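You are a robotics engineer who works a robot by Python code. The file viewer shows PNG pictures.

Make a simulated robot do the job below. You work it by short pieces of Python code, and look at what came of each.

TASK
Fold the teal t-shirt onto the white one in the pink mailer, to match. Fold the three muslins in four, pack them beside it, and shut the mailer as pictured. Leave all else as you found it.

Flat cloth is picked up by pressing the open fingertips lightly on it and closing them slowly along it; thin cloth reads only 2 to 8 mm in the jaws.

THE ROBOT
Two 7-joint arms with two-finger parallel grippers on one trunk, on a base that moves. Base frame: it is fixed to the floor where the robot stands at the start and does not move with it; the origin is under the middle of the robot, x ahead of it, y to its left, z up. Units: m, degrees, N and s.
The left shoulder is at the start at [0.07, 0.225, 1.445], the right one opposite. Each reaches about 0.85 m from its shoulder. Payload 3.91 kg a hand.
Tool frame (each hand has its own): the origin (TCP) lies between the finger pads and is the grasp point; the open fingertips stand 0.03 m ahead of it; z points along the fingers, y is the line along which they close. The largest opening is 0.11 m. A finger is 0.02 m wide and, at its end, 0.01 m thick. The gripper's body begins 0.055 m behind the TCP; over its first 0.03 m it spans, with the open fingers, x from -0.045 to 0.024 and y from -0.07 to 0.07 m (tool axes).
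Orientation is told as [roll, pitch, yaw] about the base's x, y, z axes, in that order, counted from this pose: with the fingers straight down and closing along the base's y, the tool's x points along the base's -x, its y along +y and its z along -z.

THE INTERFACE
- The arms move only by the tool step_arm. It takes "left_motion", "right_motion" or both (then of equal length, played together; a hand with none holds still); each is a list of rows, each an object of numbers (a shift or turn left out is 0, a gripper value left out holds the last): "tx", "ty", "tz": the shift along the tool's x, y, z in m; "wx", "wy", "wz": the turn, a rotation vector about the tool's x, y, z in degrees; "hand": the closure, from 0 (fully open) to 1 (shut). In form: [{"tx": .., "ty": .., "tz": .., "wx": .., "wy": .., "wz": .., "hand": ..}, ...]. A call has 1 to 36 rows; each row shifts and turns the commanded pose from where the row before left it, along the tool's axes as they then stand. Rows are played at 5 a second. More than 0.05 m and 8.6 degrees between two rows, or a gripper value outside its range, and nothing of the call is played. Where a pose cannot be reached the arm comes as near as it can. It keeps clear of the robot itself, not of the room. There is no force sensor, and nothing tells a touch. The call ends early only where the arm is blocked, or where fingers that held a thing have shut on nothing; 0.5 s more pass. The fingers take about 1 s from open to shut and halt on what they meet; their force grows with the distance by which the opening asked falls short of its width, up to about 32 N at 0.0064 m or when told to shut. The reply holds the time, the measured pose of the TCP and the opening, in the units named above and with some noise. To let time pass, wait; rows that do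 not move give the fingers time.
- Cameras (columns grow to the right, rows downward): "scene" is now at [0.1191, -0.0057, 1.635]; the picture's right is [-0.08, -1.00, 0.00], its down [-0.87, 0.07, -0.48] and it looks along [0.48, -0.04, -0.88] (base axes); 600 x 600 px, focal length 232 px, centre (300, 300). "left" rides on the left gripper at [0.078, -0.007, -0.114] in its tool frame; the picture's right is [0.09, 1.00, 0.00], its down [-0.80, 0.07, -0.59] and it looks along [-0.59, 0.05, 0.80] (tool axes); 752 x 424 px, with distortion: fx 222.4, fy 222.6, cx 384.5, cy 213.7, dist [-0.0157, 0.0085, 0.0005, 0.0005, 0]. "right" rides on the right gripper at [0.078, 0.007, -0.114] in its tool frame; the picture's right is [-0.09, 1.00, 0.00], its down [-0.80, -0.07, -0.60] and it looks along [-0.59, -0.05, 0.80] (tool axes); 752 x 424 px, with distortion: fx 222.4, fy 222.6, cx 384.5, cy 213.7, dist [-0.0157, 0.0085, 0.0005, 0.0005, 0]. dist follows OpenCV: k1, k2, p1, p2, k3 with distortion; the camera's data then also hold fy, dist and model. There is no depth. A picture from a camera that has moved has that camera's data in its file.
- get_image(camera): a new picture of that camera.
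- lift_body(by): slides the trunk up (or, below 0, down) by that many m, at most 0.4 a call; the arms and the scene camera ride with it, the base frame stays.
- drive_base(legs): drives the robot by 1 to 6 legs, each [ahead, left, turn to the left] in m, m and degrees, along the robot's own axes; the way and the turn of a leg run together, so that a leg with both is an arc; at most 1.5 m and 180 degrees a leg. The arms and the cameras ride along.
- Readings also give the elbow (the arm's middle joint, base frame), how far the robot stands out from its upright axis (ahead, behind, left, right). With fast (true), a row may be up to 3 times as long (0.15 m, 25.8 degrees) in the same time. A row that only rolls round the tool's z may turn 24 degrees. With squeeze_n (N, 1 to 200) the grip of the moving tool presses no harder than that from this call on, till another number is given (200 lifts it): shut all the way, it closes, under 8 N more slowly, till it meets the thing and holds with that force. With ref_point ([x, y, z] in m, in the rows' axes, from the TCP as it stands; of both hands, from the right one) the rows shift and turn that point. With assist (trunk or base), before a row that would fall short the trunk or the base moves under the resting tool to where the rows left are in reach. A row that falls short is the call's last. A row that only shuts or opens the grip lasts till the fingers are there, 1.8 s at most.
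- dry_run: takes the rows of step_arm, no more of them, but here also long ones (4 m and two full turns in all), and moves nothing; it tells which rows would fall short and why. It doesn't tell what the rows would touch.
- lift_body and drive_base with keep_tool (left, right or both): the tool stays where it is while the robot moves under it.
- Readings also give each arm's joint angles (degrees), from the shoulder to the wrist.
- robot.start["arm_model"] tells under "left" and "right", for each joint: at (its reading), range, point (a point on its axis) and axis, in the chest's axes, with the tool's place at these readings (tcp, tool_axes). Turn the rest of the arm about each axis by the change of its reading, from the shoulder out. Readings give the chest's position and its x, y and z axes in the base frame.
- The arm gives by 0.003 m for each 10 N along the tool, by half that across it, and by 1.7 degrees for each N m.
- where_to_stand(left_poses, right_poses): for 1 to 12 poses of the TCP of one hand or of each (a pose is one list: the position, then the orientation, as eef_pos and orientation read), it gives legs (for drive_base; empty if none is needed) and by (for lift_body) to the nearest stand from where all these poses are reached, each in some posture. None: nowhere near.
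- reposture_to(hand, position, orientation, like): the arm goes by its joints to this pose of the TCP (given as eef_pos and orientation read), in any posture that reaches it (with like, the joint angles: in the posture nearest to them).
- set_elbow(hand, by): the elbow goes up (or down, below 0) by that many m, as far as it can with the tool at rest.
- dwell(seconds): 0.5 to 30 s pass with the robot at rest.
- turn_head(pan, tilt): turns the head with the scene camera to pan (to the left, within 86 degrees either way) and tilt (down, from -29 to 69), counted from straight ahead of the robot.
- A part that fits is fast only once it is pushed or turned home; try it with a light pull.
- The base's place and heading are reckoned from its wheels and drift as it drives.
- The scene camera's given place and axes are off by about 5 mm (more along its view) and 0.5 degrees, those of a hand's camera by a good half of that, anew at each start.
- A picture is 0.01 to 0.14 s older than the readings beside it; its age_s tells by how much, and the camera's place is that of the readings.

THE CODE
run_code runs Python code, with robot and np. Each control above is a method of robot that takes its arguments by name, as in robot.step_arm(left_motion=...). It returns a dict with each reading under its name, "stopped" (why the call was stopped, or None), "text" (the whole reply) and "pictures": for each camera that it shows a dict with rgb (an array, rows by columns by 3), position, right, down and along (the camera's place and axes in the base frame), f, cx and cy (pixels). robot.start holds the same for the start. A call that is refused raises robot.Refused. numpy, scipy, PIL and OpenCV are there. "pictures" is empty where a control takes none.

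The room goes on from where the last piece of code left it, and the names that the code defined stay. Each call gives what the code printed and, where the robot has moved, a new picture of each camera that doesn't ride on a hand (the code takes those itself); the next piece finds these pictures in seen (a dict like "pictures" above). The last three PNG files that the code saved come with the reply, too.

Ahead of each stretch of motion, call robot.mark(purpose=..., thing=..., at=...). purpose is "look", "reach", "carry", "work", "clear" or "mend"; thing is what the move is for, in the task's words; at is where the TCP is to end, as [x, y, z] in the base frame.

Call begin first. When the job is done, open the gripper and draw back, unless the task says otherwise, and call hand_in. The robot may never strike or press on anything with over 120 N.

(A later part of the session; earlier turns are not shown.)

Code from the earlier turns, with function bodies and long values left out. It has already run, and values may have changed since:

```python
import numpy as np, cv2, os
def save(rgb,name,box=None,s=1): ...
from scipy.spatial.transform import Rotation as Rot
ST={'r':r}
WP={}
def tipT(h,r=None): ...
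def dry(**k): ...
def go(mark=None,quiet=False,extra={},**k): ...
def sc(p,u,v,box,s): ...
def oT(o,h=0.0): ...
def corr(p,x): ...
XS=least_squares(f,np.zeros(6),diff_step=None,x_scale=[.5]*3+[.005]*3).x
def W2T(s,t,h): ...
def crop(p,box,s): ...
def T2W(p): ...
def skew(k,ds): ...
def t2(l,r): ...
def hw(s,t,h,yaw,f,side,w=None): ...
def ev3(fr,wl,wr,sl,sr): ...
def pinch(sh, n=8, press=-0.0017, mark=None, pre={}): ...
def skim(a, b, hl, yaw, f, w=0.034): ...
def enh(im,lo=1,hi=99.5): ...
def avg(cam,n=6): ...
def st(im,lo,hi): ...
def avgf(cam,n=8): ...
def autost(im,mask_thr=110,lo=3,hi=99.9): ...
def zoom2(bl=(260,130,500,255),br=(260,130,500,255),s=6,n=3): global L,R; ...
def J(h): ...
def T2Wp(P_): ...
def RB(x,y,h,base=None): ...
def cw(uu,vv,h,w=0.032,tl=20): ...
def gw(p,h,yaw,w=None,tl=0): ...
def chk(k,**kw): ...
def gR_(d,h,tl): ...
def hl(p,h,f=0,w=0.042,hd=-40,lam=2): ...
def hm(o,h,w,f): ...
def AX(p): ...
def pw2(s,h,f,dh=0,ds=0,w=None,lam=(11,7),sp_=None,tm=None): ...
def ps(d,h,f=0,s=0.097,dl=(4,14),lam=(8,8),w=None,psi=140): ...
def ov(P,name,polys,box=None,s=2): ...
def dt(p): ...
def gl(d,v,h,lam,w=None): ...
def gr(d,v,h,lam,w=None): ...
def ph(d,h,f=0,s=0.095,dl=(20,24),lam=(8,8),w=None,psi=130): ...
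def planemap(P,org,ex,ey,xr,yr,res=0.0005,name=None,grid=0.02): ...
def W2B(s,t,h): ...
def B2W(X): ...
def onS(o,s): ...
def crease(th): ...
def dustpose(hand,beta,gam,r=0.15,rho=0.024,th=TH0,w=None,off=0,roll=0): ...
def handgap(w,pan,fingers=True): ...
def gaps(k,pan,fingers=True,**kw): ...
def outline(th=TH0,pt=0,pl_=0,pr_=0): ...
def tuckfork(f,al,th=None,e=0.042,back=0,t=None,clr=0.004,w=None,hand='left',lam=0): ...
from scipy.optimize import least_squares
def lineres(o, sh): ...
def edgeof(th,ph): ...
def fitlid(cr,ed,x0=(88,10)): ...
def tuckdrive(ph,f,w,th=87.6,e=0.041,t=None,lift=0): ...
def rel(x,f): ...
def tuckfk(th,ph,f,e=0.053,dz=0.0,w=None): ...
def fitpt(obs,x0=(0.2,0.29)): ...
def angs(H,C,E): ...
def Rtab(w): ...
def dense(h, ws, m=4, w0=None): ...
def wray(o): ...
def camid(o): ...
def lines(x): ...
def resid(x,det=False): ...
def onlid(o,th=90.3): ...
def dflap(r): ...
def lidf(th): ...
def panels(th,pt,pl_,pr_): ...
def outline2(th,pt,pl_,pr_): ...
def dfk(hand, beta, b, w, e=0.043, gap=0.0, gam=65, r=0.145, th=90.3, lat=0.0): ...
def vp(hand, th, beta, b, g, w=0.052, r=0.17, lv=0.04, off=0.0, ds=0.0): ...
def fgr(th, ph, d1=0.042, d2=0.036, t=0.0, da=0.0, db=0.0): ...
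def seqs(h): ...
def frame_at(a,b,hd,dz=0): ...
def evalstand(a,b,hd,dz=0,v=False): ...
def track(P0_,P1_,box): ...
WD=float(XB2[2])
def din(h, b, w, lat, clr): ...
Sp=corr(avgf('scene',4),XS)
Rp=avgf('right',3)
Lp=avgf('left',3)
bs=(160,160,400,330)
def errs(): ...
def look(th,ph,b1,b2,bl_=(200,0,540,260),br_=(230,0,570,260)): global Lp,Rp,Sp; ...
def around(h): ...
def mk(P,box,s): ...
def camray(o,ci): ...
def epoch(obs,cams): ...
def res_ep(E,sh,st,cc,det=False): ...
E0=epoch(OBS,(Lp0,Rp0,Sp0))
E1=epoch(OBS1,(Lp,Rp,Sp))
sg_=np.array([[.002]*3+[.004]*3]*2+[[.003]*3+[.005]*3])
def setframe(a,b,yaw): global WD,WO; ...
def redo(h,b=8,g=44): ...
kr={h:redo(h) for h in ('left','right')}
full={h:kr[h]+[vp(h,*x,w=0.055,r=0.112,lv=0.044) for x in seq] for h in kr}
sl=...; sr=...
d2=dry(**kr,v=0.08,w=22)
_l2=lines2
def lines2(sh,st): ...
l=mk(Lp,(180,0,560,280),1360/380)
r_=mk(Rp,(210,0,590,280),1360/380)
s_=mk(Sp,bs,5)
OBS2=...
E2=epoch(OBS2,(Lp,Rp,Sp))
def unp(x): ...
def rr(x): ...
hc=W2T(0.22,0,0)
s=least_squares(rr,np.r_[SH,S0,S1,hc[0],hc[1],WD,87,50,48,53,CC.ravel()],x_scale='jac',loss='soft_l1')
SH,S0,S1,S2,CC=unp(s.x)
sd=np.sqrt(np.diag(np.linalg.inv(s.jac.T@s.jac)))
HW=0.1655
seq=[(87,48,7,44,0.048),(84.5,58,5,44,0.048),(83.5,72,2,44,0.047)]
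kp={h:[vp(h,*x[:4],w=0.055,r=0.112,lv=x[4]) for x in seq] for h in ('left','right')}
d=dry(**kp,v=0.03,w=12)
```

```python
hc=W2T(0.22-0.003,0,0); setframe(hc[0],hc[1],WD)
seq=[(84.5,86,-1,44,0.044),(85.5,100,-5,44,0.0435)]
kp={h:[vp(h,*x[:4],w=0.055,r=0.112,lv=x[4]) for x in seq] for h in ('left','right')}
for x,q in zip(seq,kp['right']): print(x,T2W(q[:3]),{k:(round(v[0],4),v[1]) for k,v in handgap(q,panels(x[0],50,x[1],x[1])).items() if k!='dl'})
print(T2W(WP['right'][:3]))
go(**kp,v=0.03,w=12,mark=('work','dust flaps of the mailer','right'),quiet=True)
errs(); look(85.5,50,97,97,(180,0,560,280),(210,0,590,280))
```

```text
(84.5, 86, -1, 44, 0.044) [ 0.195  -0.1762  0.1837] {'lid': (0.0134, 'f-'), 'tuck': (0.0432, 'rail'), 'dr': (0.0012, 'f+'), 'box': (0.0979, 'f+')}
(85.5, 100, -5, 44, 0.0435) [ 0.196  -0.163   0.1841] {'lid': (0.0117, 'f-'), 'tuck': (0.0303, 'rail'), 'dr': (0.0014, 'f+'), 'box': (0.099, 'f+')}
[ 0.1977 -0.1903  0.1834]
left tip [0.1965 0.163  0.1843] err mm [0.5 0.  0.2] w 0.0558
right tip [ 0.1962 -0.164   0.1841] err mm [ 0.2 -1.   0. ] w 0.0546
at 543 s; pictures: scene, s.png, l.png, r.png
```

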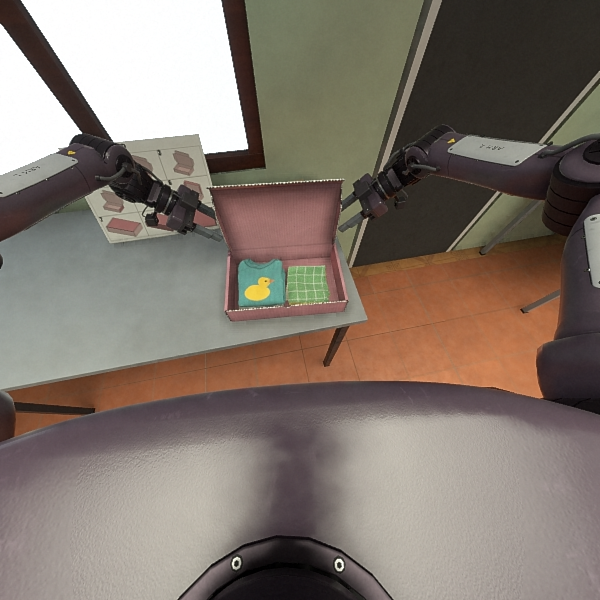

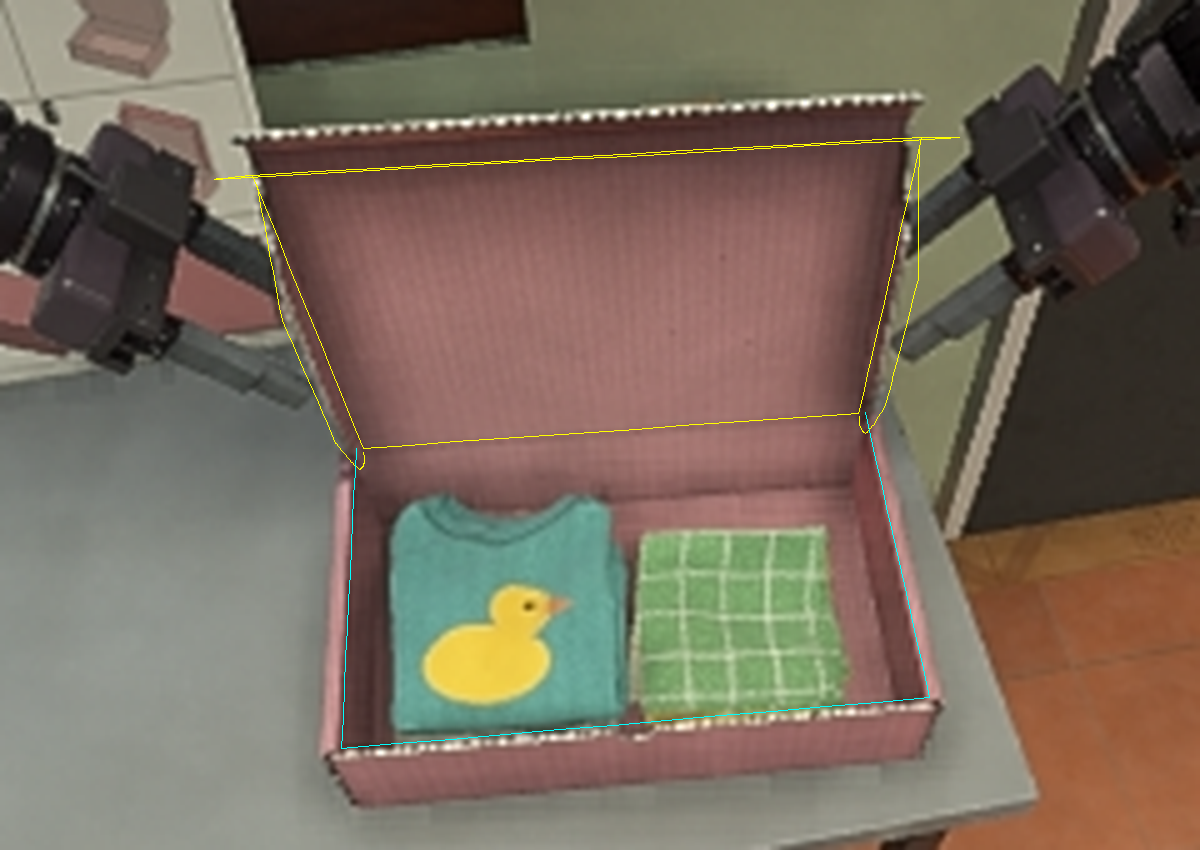

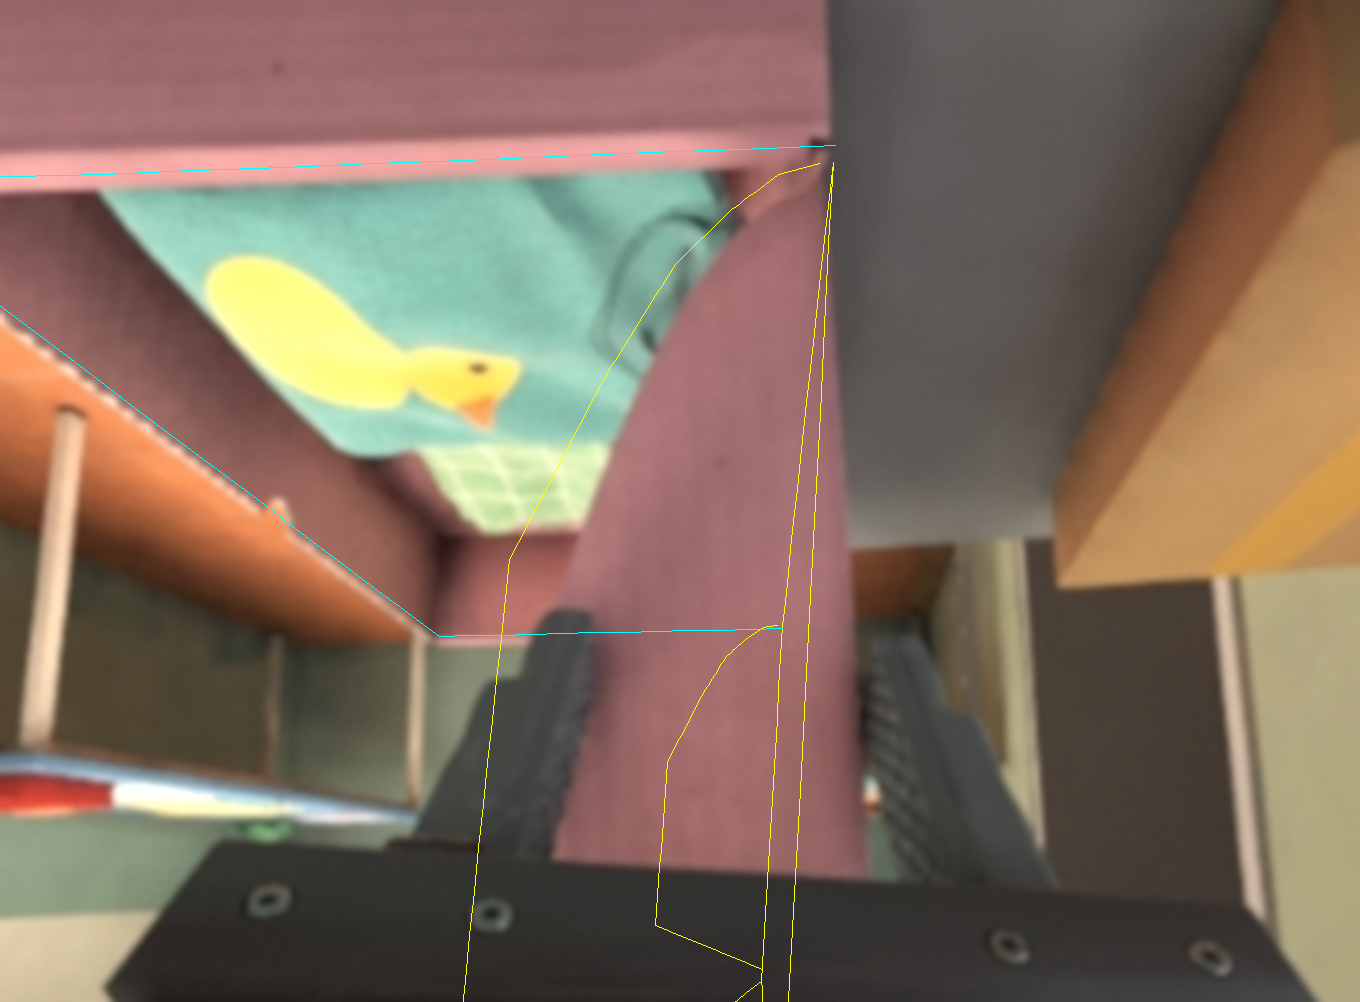

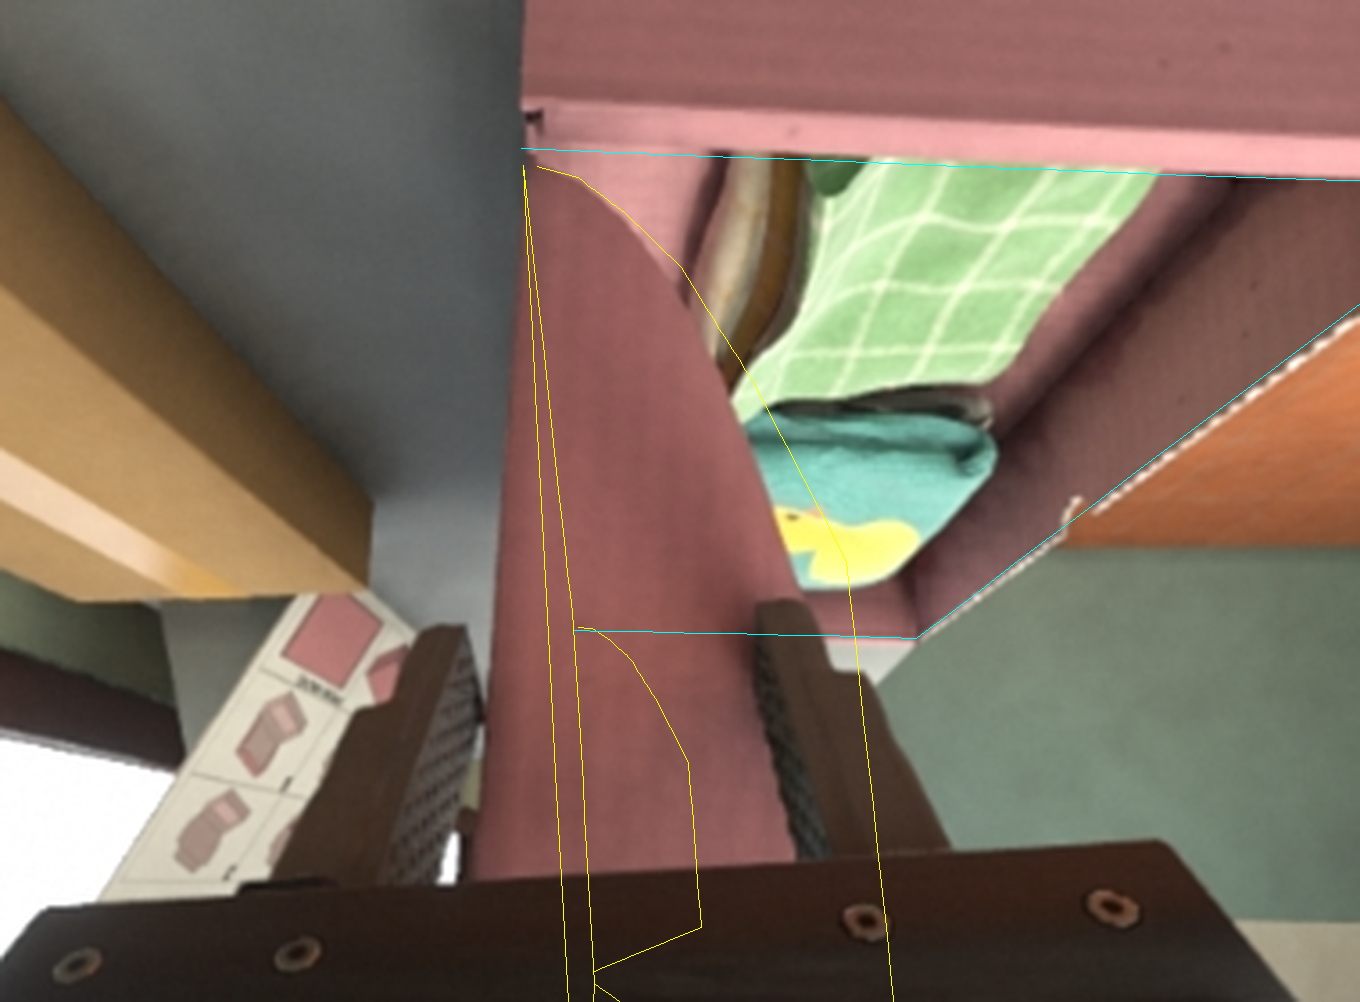

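```python
def vp2(h,th,beta,b,g,w=0.055,r=0.112,gap=0.0,**k):
    xn=abs(np.sin(np.radians(g))*np.sin(np.radians(b)))
    lv=(w*np.cos(np.radians(b))-0.0015-0.009*xn-gap)/np.sin(np.radians(beta))
    return vp(h,th,beta,b,g,w=w,r=r,lv=lv,**k)
print(T2W(vp2('right',90.5,99,-5,44)[:3]),T2W(WP['right'][:3]))
seq=[(80,99,-11,43),(62,99,-23,39)]
kp={h:[vp2(h,*x) for x in seq] for h in ('left','right')}
for x,q in zip(seq,kp['right']): print(x,T2W(q[:3]),{k:(round(v[0],4),v[1]) for k,v in handgap(q,panels(x[0],50,x[1],x[1])).items() if k!='dl'})
d=dry(**kp,v=0.04,w=14)
if 'every row' in d['text']:
    go(**kp,v=0.04,w=14,mark=('work','lid of the mailer','right'),quiet=True)
    errs(); look(62,50,98,98,(180,0,560,280),(210,0,590,280))
```

```text
[ 0.1959 -0.1622  0.1858] [ 0.196  -0.163   0.1841]
(80, 99, -11, 43) [ 0.177  -0.1593  0.1797] {'lid': (0.0023, 'f-'), 'tuck': (0.0263, 'rail'), 'dr': (0.0012, 'f+'), 'box': (0.0913, 'f+')}
(62, 99, -23, 39) [ 0.1488 -0.1535  0.1626] {'lid': (0.0024, 'f-'), 'tuck': (0.0262, 'rail'), 'dr': (0.001, 'f+'), 'box': (0.0654, 'f+')}
rows 12 every row is in reach
left tip [0.1493 0.1539 0.1626] err mm [0.5 0.4 0. ] w 0.0562
right tip [ 0.1486 -0.1551  0.1625] err mm [-0.2 -1.6 -0.1] w 0.0546
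at 545 s; pictures: scene, s.png, l.png, r.png
```

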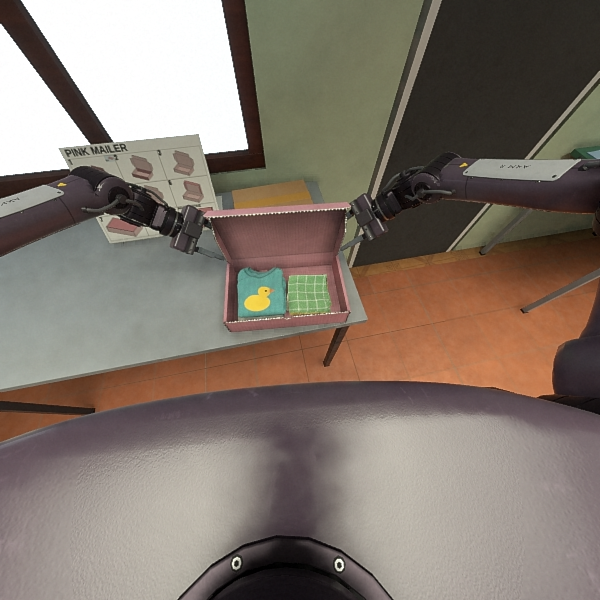

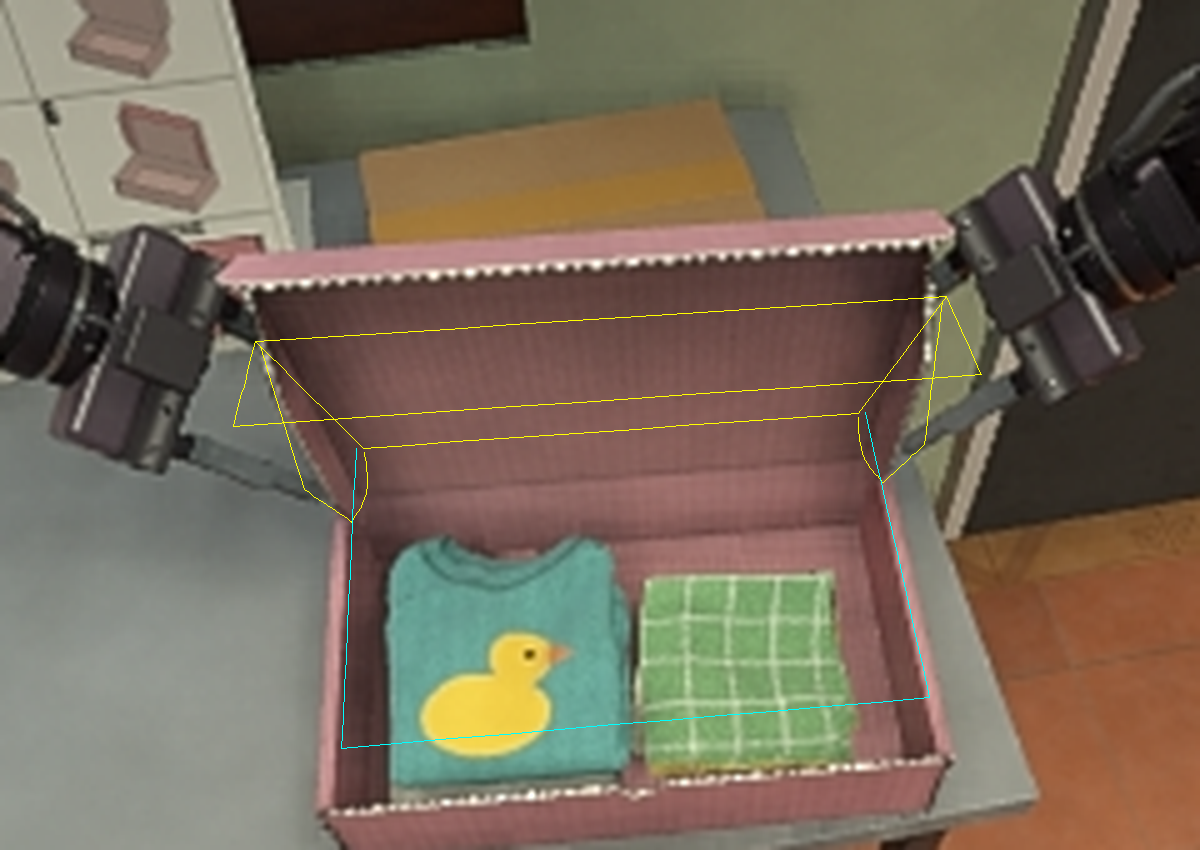

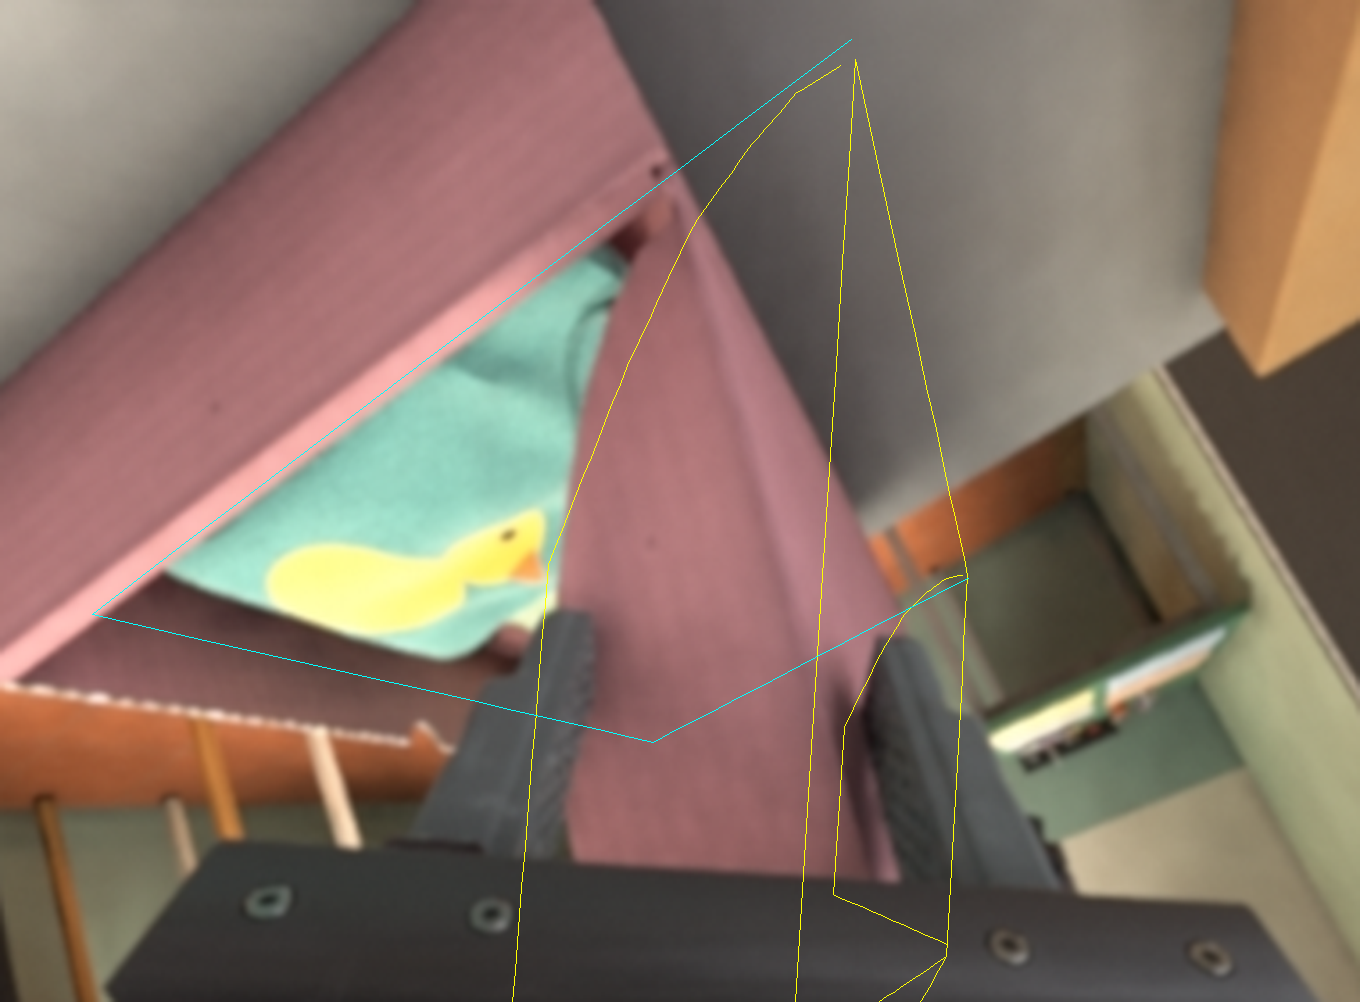

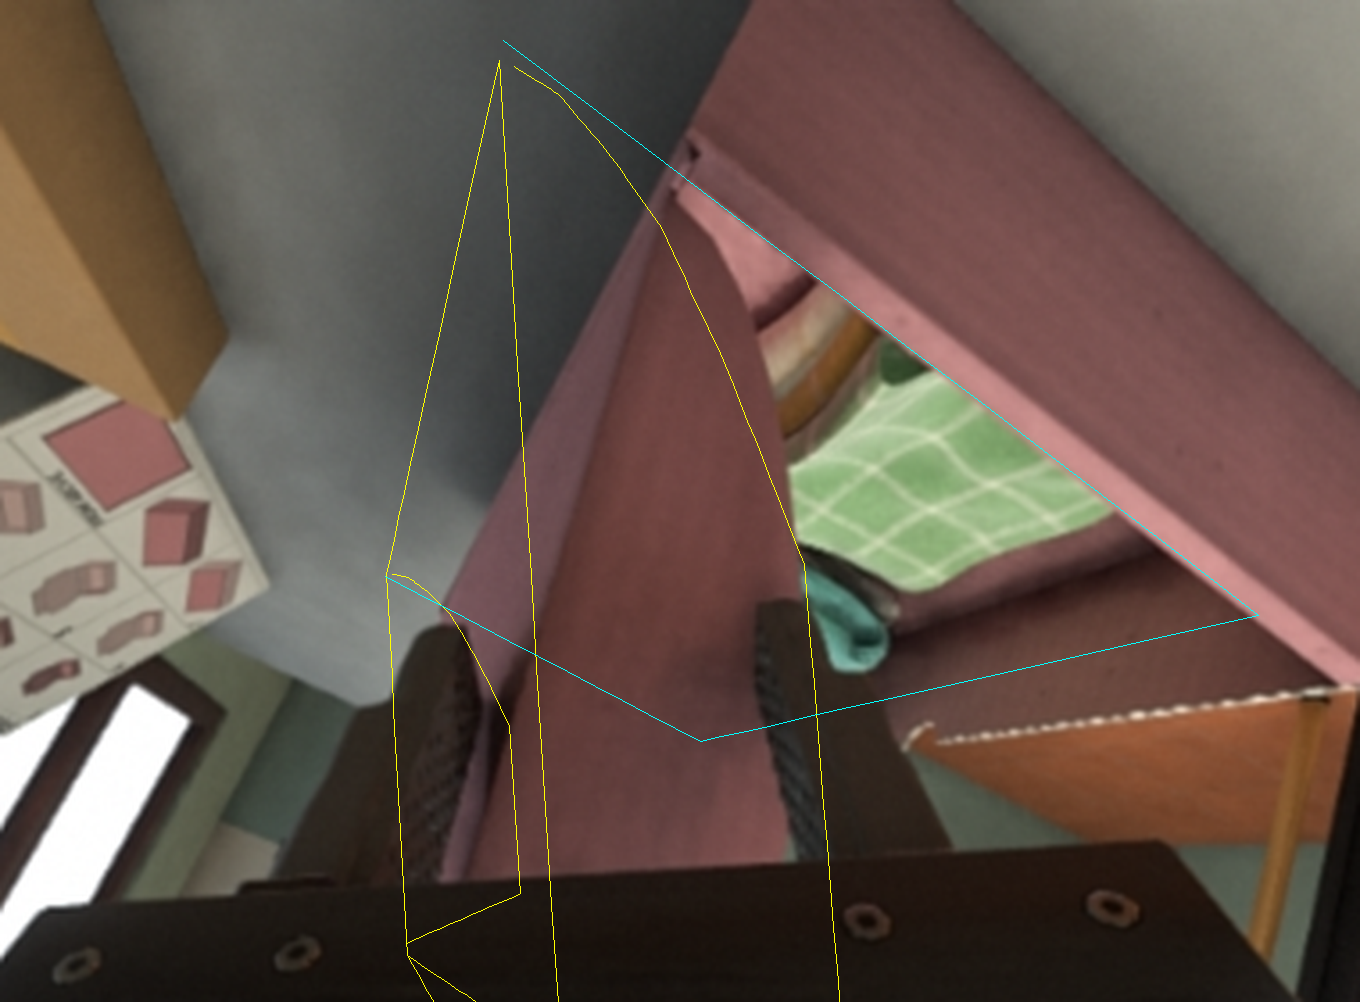

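```python
def fitstate(obs,st0,prior=None):
    E=epoch(obs,(Lp,Rp,Sp)); st0=np.array(st0,float); pr=np.array(prior if prior is not None else [1,1,50,50,50,50,50],float)
    s=least_squares(lambda st:np.r_[res_ep(E,SH,st,CC),(st-st0)/pr],st0,x_scale='jac',loss='soft_l1')
    print('state',s.x.round(4),'sd',np.sqrt(np.diag(np.linalg.inv(s.jac.T@s.jac))).round(4)); print(res_ep(E,SH,s.x,CC,True)); return s.x
l=mk(Lp,(180,0,560,280),1360/380); r_=mk(Rp,(210,0,590,280),1360/380); s_=mk(Sp,bs,5)
OBS3={'rlo':l((0,648),(330,395),(640,160))+s_((335,560),(318,800)),'rli':l((25,672),(330,445),(600,248)),'vl':l((597,5),(668,145)),'blo':l((0,378),(200,200),(410,5)),
 'dcl':l((700,260),(770,490),(850,820)),'del':l((562,590))+s_((285,410),),
 'front':l((30,688),(200,715),(400,742))+r_((1310,692),(1130,715),(950,740))+s_((350,813),(600,790),(930,762)),
 'rri':r_((1325,685),(1050,465),(760,245)),'rro':r_((1355,650),(1050,420),(730,160))+s_((905,520),(950,750)),'vr':r_((750,5),(695,120)),'bro':r_((950,0),(1150,190),(1355,385)),
 'dcr':r_((655,240),(570,520),(475,860)),'der':r_((803,585)),
 'te':s_((300,283),(600,262),(900,243)),'tc_o':s_((300,251),(600,232),(900,212)),'hinge':s_((450,490),(800,468))}
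hc=W2T(0.18,0,0)
S3=fitstate(OBS3,[hc[0],hc[1],WD,82,98,98,50])
setframe(*S3[:3])
for h in ('left','right'):
    p=T2W(tipT(h)); H,ell,nn=lidf(S3[3]); Rm=Rot.from_euler('z',-WD,degrees=True).as_matrix()@Rtab(WP[h]); w=ST['r'][h+'_gripper_width']
    for sg in (1,-1):
        q=p+sg*w/2*Rm[:,1]-H; print(h,'r',round(q@ell,4),'v',round(q@nn,4),'u',round(abs(q[1])-HW,4))
ob=[sc(Sp,*p,bs,5) for p in ((760,838),(1030,800))]; print([T2W(oT(o)) for o in ob])
```

```text
state [  0.2225  -0.0744  -9.3414  81.3295 103.887  108.0999  51.3147] sd [0.0004 0.0004 0.0998 0.253  5.9904 1.1874 1.1025]
{'rlo': [0.1, 0.6, 0.8, -1.4, -0.5], 'rli': [-0.8, -0.4, -0.4], 'vl': [0.6, 1.0], 'blo': [-0.3, -0.5, 0.2], 'dcl': [0.3, 1.3, -0.9], 'del': [6.8, 3.7], 'front': [0.1, 0.8, 0.1, 0.0, -0.3, 0.1, 3.1, 2.3, 2.6], 'rri': [1.7, 0.4, 0.9], 'rro': [-1.8, 0.5, -0.3, -2.6, 1.3], 'vr': [-0.3, 0.1], 'bro': [0.5, 0.1, -0.3], 'dcr': [0.2, -0.6, -0.2], 'der': [-0.0], 'te': [0.8, -0.2, -0.4], 'tc_o': [0.7, 0.3, -0.6], 'hinge': [1.4, 3.4]}
left r 0.1015 v -0.0053 u -0.0242
left r 0.0844 v 0.0437 u -0.0026
right r 0.0842 v 0.041 u 0.0022
right r 0.1009 v -0.0063 u -0.0196
[array([-0.01  , -0.0712,  0.    ]), array([ 0.0003, -0.2436,  0.    ])]
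at 545 s; pictures: none, as the robot has not moved
```

```python
def vp3(h,th,beta,b,g,lv=0.045,r=0.108,gap=0.0,off=0.0):
    # V grip: opening such that the upper finger just touches the lid's back
    H,ell,nn=lidf(th); w=0.05
    for i in range(3):
        x=vp(h,th,beta,b,g,w=w,r=r,lv=lv,off=off); Rm=Rot.from_euler('z',-WD,degrees=True).as_matrix()@Rtab(x); p=T2W(x[:3])
        vt=(p-H)@nn-w/2*abs(Rm[:,1]@nn)+0.009*abs(Rm[:,0]@nn); w+=(vt+0.003+gap)/np.cos(np.radians(b))
    return vp(h,th,beta,b,g,w=w,r=r,lv=lv,off=off)
WP['left'][6]=WP['right'][6]=0.055
seq=[(84,105,-20,42,0.046,0.10),(87,122,-14,42,0.046,0.107),(88,143,-9,42,0.046,0.107)]
kp={h:[vp3(h,*x) for x in seq] for h in ('left','right')}
print(T2W(WP['right'][:3]),WP['right'][3:].round(3))
for x,q in zip(seq,kp['right']): print(x,T2W(q[:3]),np.round(q[3:],3),{k:(round(v[0],4),v[1]) for k,v in handgap(q,panels(x[0],51,x[1],x[1])).items() if k!='dl'})
d=dry(**kp,v=0.03,w=14)
```

```text
[ 0.1891 -0.1553  0.1626] [111.524  11.105  44.64    0.055]
(84, 105, -20, 42, 0.046, 0.1) [ 0.1899 -0.1508  0.171 ] [105.499  -5.535  45.951   0.053] {'lid': (0.0034, 'f-'), 'tuck': (0.0296, 'rail'), 'dr': (0.0015, 'f+'), 'box': (0.0852, 'f+')}
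(87, 122, -14, 42, 0.046, 0.107) [ 0.1964 -0.1403  0.1795] [96.897 -2.16  47.304  0.046] {'lid': (0.0033, 'f-'), 'tuck': (0.019, 'rail'), 'dr': (0.0015, 'f+'), 'box': (0.0966, 'f+')}
(88, 143, -9, 42, 0.046, 0.107) [ 0.2034 -0.1287  0.1801] [89.501  2.344 47.674  0.034] {'lid': (0.0, 'rail'), 'tuck': (0.0126, 'rail'), 'dr': (0.0, 'rail'), 'box': (0.0983, 'f-')}
rows 14 every row is in reach
at 545 s; pictures: scene
```

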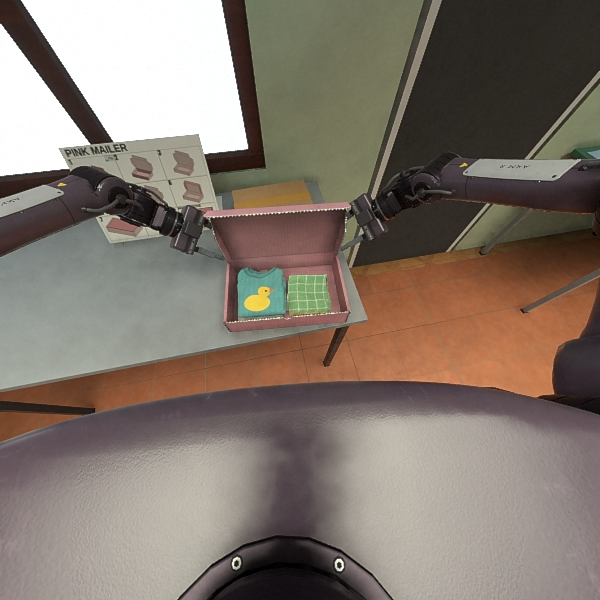

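```python
seq=[(84,105,-19,38,0.046,0.10),(87,122,-12,33,0.046,0.107),(88,143,-6,28,0.046,0.108)]
kp={h:[vp3(h,*x) for x in seq] for h in ('left','right')}; ok=True
for x,q in zip(seq,kp['right']):
    g_=handgap(q,panels(x[0],51,x[1],x[1]),fingers=False); ok&=min(v[0] for v in g_.values())>0.008
    print(x,T2W(q[:3]),np.round(q[3:],3),{k:(round(v[0],4),v[1]) for k,v in g_.items() if k!='dl'})
d=dry(**kp,v=0.03,w=14)
if ok and 'every row' in d['text']:
    try: go(**kp,v=0.03,w=14,mark=('work','dust flaps of the mailer','right'),quiet=True)
    except RuntimeError as e: print(e)
    errs(); look(88,51,141,141,(180,0,560,280),(210,0,590,280))
```

```text
(84, 105, -19, 38, 0.046, 0.1) [ 0.1898 -0.151   0.171 ] [105.211  -6.013  50.011   0.052] {'lid': (0.0191, 'rail'), 'tuck': (0.0363, 'rail'), 'dr': (0.0191, 'rail'), 'box': (0.1404, 'rail')}
(87, 122, -12, 33, 0.046, 0.107) [ 0.1963 -0.1407  0.1795] [94.833 -1.092 56.419  0.045] {'lid': (0.0188, 'rail'), 'tuck': (0.0337, 'rail'), 'dr': (0.0188, 'rail'), 'box': (0.1383, 'rail')}
(88, 143, -6, 28, 0.046, 0.108) [ 0.2034 -0.1293  0.1811] [82.997  8.154 61.495  0.033] {'lid': (0.0166, 'rail'), 'tuck': (0.0355, 'rail'), 'dr': (0.0165, 'rail'), 'box': (0.1255, 'cam')}
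rows 16 every row is in reach
left tip [0.2037 0.1308 0.1816] err mm [0.3 1.5 0.5] w 0.0308
right tip [ 0.2043 -0.1323  0.181 ] err mm [ 0.9 -3.  -0.1] w 0.032
at 549 s; pictures: scene, s.png, l.png, r.png
```

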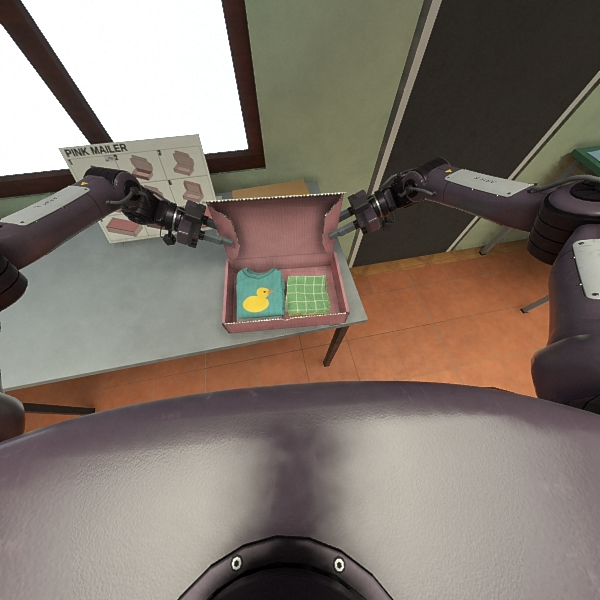

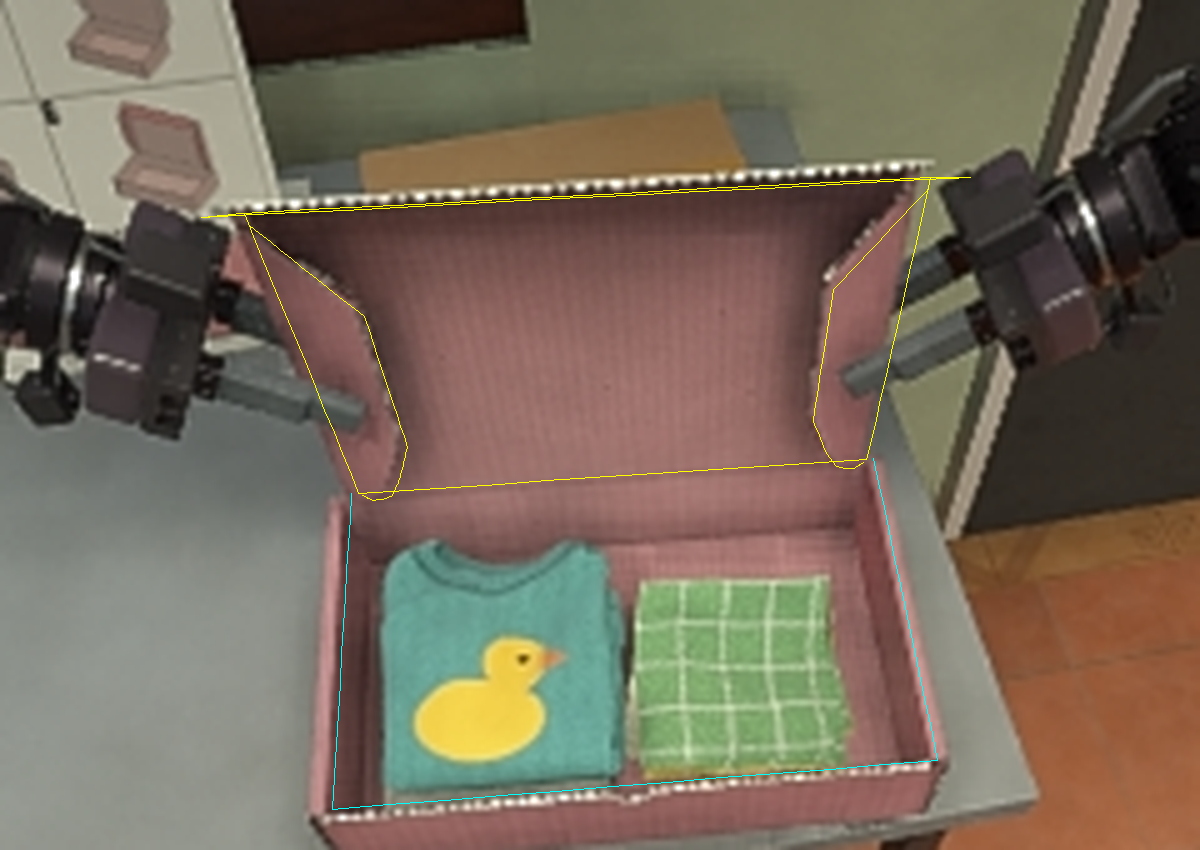

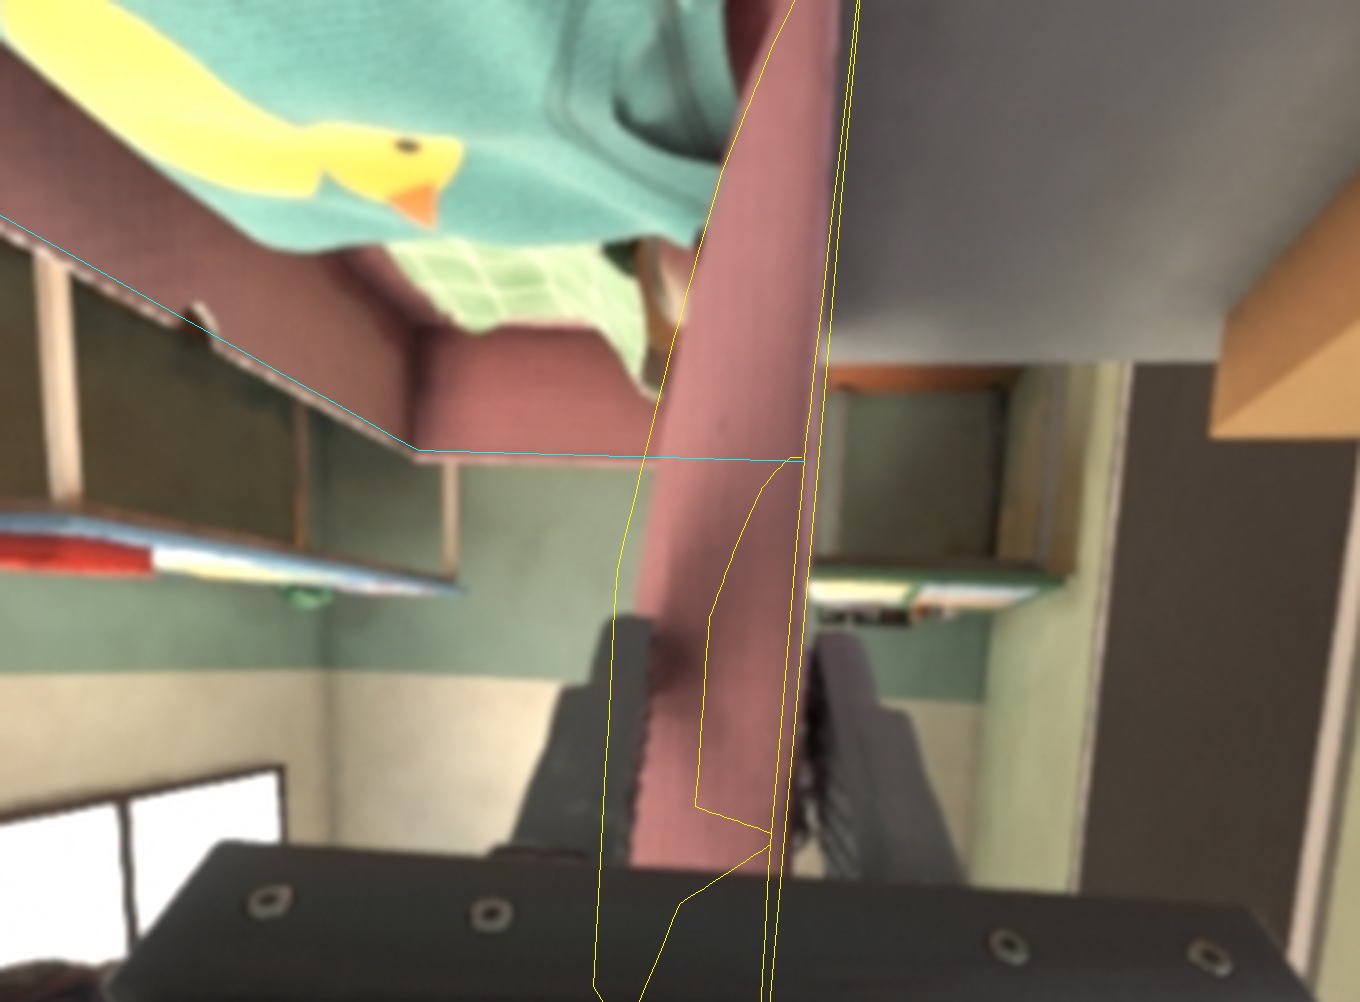

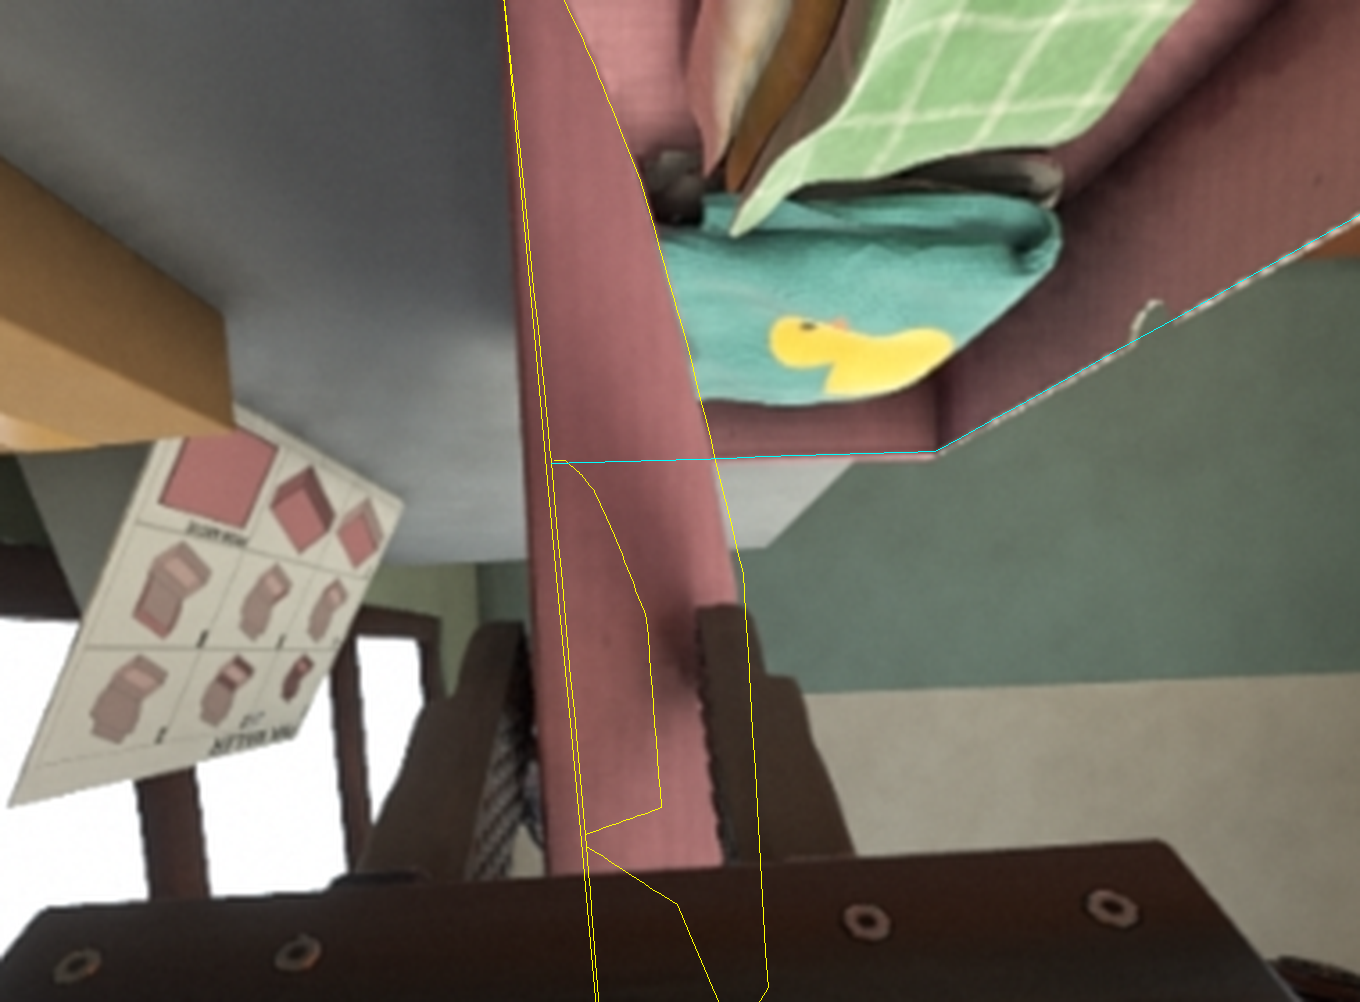

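```python
Sp=corr(avgf('scene',8),XS); save(Sp['rgb'],'s.png',(0,280,400,410),3.5)
g=Sp['f32'] if 'f32' in Sp else Sp['rgb'].astype(float)
# table's front edge: last grey-top pixel row before the dark side face, per column
pts=[]
for u in list(range(10,215,12))+[352,358]:
    col=g[:,u]; v0=int(round(np.interp(u,[0,366],[388,319])))
    seg=col[v0-9:v0+6].mean(1); dv=np.diff(seg); i=int(np.argmin(dv)); wv=np.clip(-dv[max(i-1,0):i+2],0,None); v=v0-9+0.5+(np.arange(max(i-1,0),max(i-1,0)+len(wv))*wv).sum()/wv.sum()
    pts.append(oT((Sp,u,v))[:2])
pts=np.array(pts); pf=np.polyfit(pts[:,1],pts[:,0],1); print(pts.round(3).tolist()); print('edge a=',pf,'yaw',-np.degrees(np.arctan(pf[0])))
print('corner',oT(sc(Sp,1037,799,bs,5)),'right edge',oT(sc(Sp,960,620,bs,5)),oT(sc(Sp,790,115,bs,5)))
print('centre now',W2T(0.11,0,0),WD)
print(oT(sc(Sp,362,156,bs,5),0.075),oT(sc(Sp,715,99,bs,5),0.075))
```

```text
[[0.022, 0.724], [0.02, 0.695], [0.018, 0.666], [0.017, 0.636], [0.015, 0.606], [0.005, 0.575], [0.012, 0.546], [0.01, 0.515], [0.009, 0.484], [0.007, 0.452], [0.005, 0.42], [0.004, 0.388], [0.002, 0.356], [-0.0, 0.323], [-0.002, 0.29], [-0.004, 0.256], [-0.006, 0.222], [-0.008, 0.188], [-0.031, -0.235], [-0.032, -0.254]]
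edge a= [ 0.05366815 -0.01785451] yaw -3.072011150723122
corner [-0.0343 -0.2837  0.    ] right edge [ 0.1032 -0.2843  0.    ] [ 0.6503 -0.3286  0.    ]
centre now [ 0.11392302 -0.05652586  0.        ] -9.341404274170513
[0.5789 0.047  0.075 ] [ 0.5817 -0.238   0.075 ]
at 549 s; pictures: s.png
```

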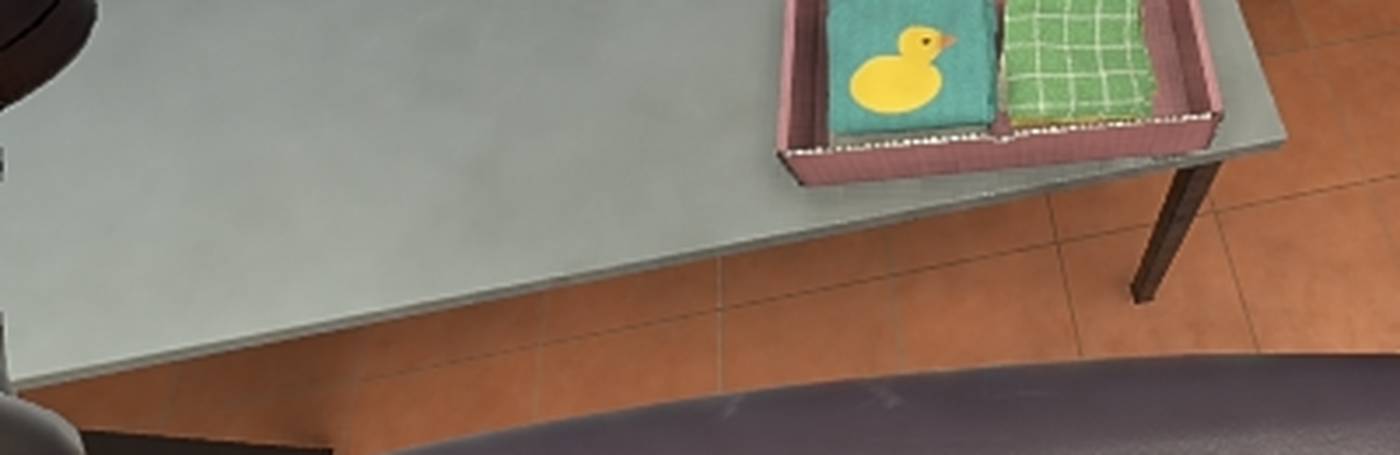

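```python
def setcentre(a,b,yaw):
    setframe(a+0.11*np.cos(np.radians(yaw)),b+0.11*np.sin(np.radians(yaw)),yaw)
def grip(h,th,b=-6,g=28):
    x=vp(h,th,143,b,g,w=0.033,r=0.108,lv=0.046); x[6]=None; return x
c0=W2T(0.11,0,0); y0=WD; kp={'left':[],'right':[]}
for f_,th in ((0.5,88),(1,88),(1,80),(1,72)):
    setcentre(c0[0]+f_*(0.139-c0[0]),c0[1]+f_*(-0.061-c0[1]),y0+f_*(-3.5-y0))
    for h in kp: kp[h].append(grip(h,th))
d=dry(**{h:kp[h]+[grip(h,t) for t in (60,48,36)] for h in kp},v=0.04,w=14)
sl,sr=J('left'),J('right')
for t in (88,72,60,48,36,30):
    e=ev3(ST['r'],grip('left',t),grip('right',t),sl,sr); sl,sr=e[3],e[4]; q=grip('right',t); q[6]=0.033
    print(t,e,{k:(round(v[0],4),v[1]) for k,v in handgap(q,panels(t,51,143,143)).items() if k=='box'})
if 'every row' in d['text']:
    go(**kp,v=0.035,w=12,mark=('work','lid of the mailer','right'),quiet=True)
    errs(); look(72,51,141,141,(180,0,560,280),(210,0,590,280))
```

```text
rows 25 every row is in reach
88 (0, 0, 0.257, [75, 41, -89, 57, -51, 54, 27], [82, 21, -120, 31, -20, 83, 45]) {'box': (0.0979, 'f-')}
72 (0, 0, 0.257, [67, 54, -84, 79, -37, 40, 23], [85, 38, -117, 60, -13, 63, 36]) {'box': (0.0873, 'f+')}
60 (0, 0, 0.257, [61, 60, -83, 89, -26, 33, 17], [84, 45, -118, 71, -7, 53, 27]) {'box': (0.0704, 'g+')}
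48 (0, 0, 0.257, [56, 64, -84, 95, -15, 28, 7], [81, 50, -118, 78, 1, 46, 18]) {'box': (0.0497, 'g+')}
36 (0, 0, 0.257, [50, 65, -86, 97, -3, 25, -4], [76, 52, -119, 80, 10, 42, 8]) {'box': (0.0273, 'g+')}
30 (0, 0, 0.257, [47, 65, -87, 96, 3, 25, -9], [73, 52, -119, 80, 15, 41, 3]) {'box': (0.0159, 'g+')}
left tip [0.1745 0.1292 0.1736] err mm [ 0.  -0.1  1.2] w 0.032
right tip [ 0.1754 -0.1303  0.1725] err mm [ 0.9 -1.   0.1] w 0.0324
at 552 s; pictures: scene, s.png, l.png, r.png
```

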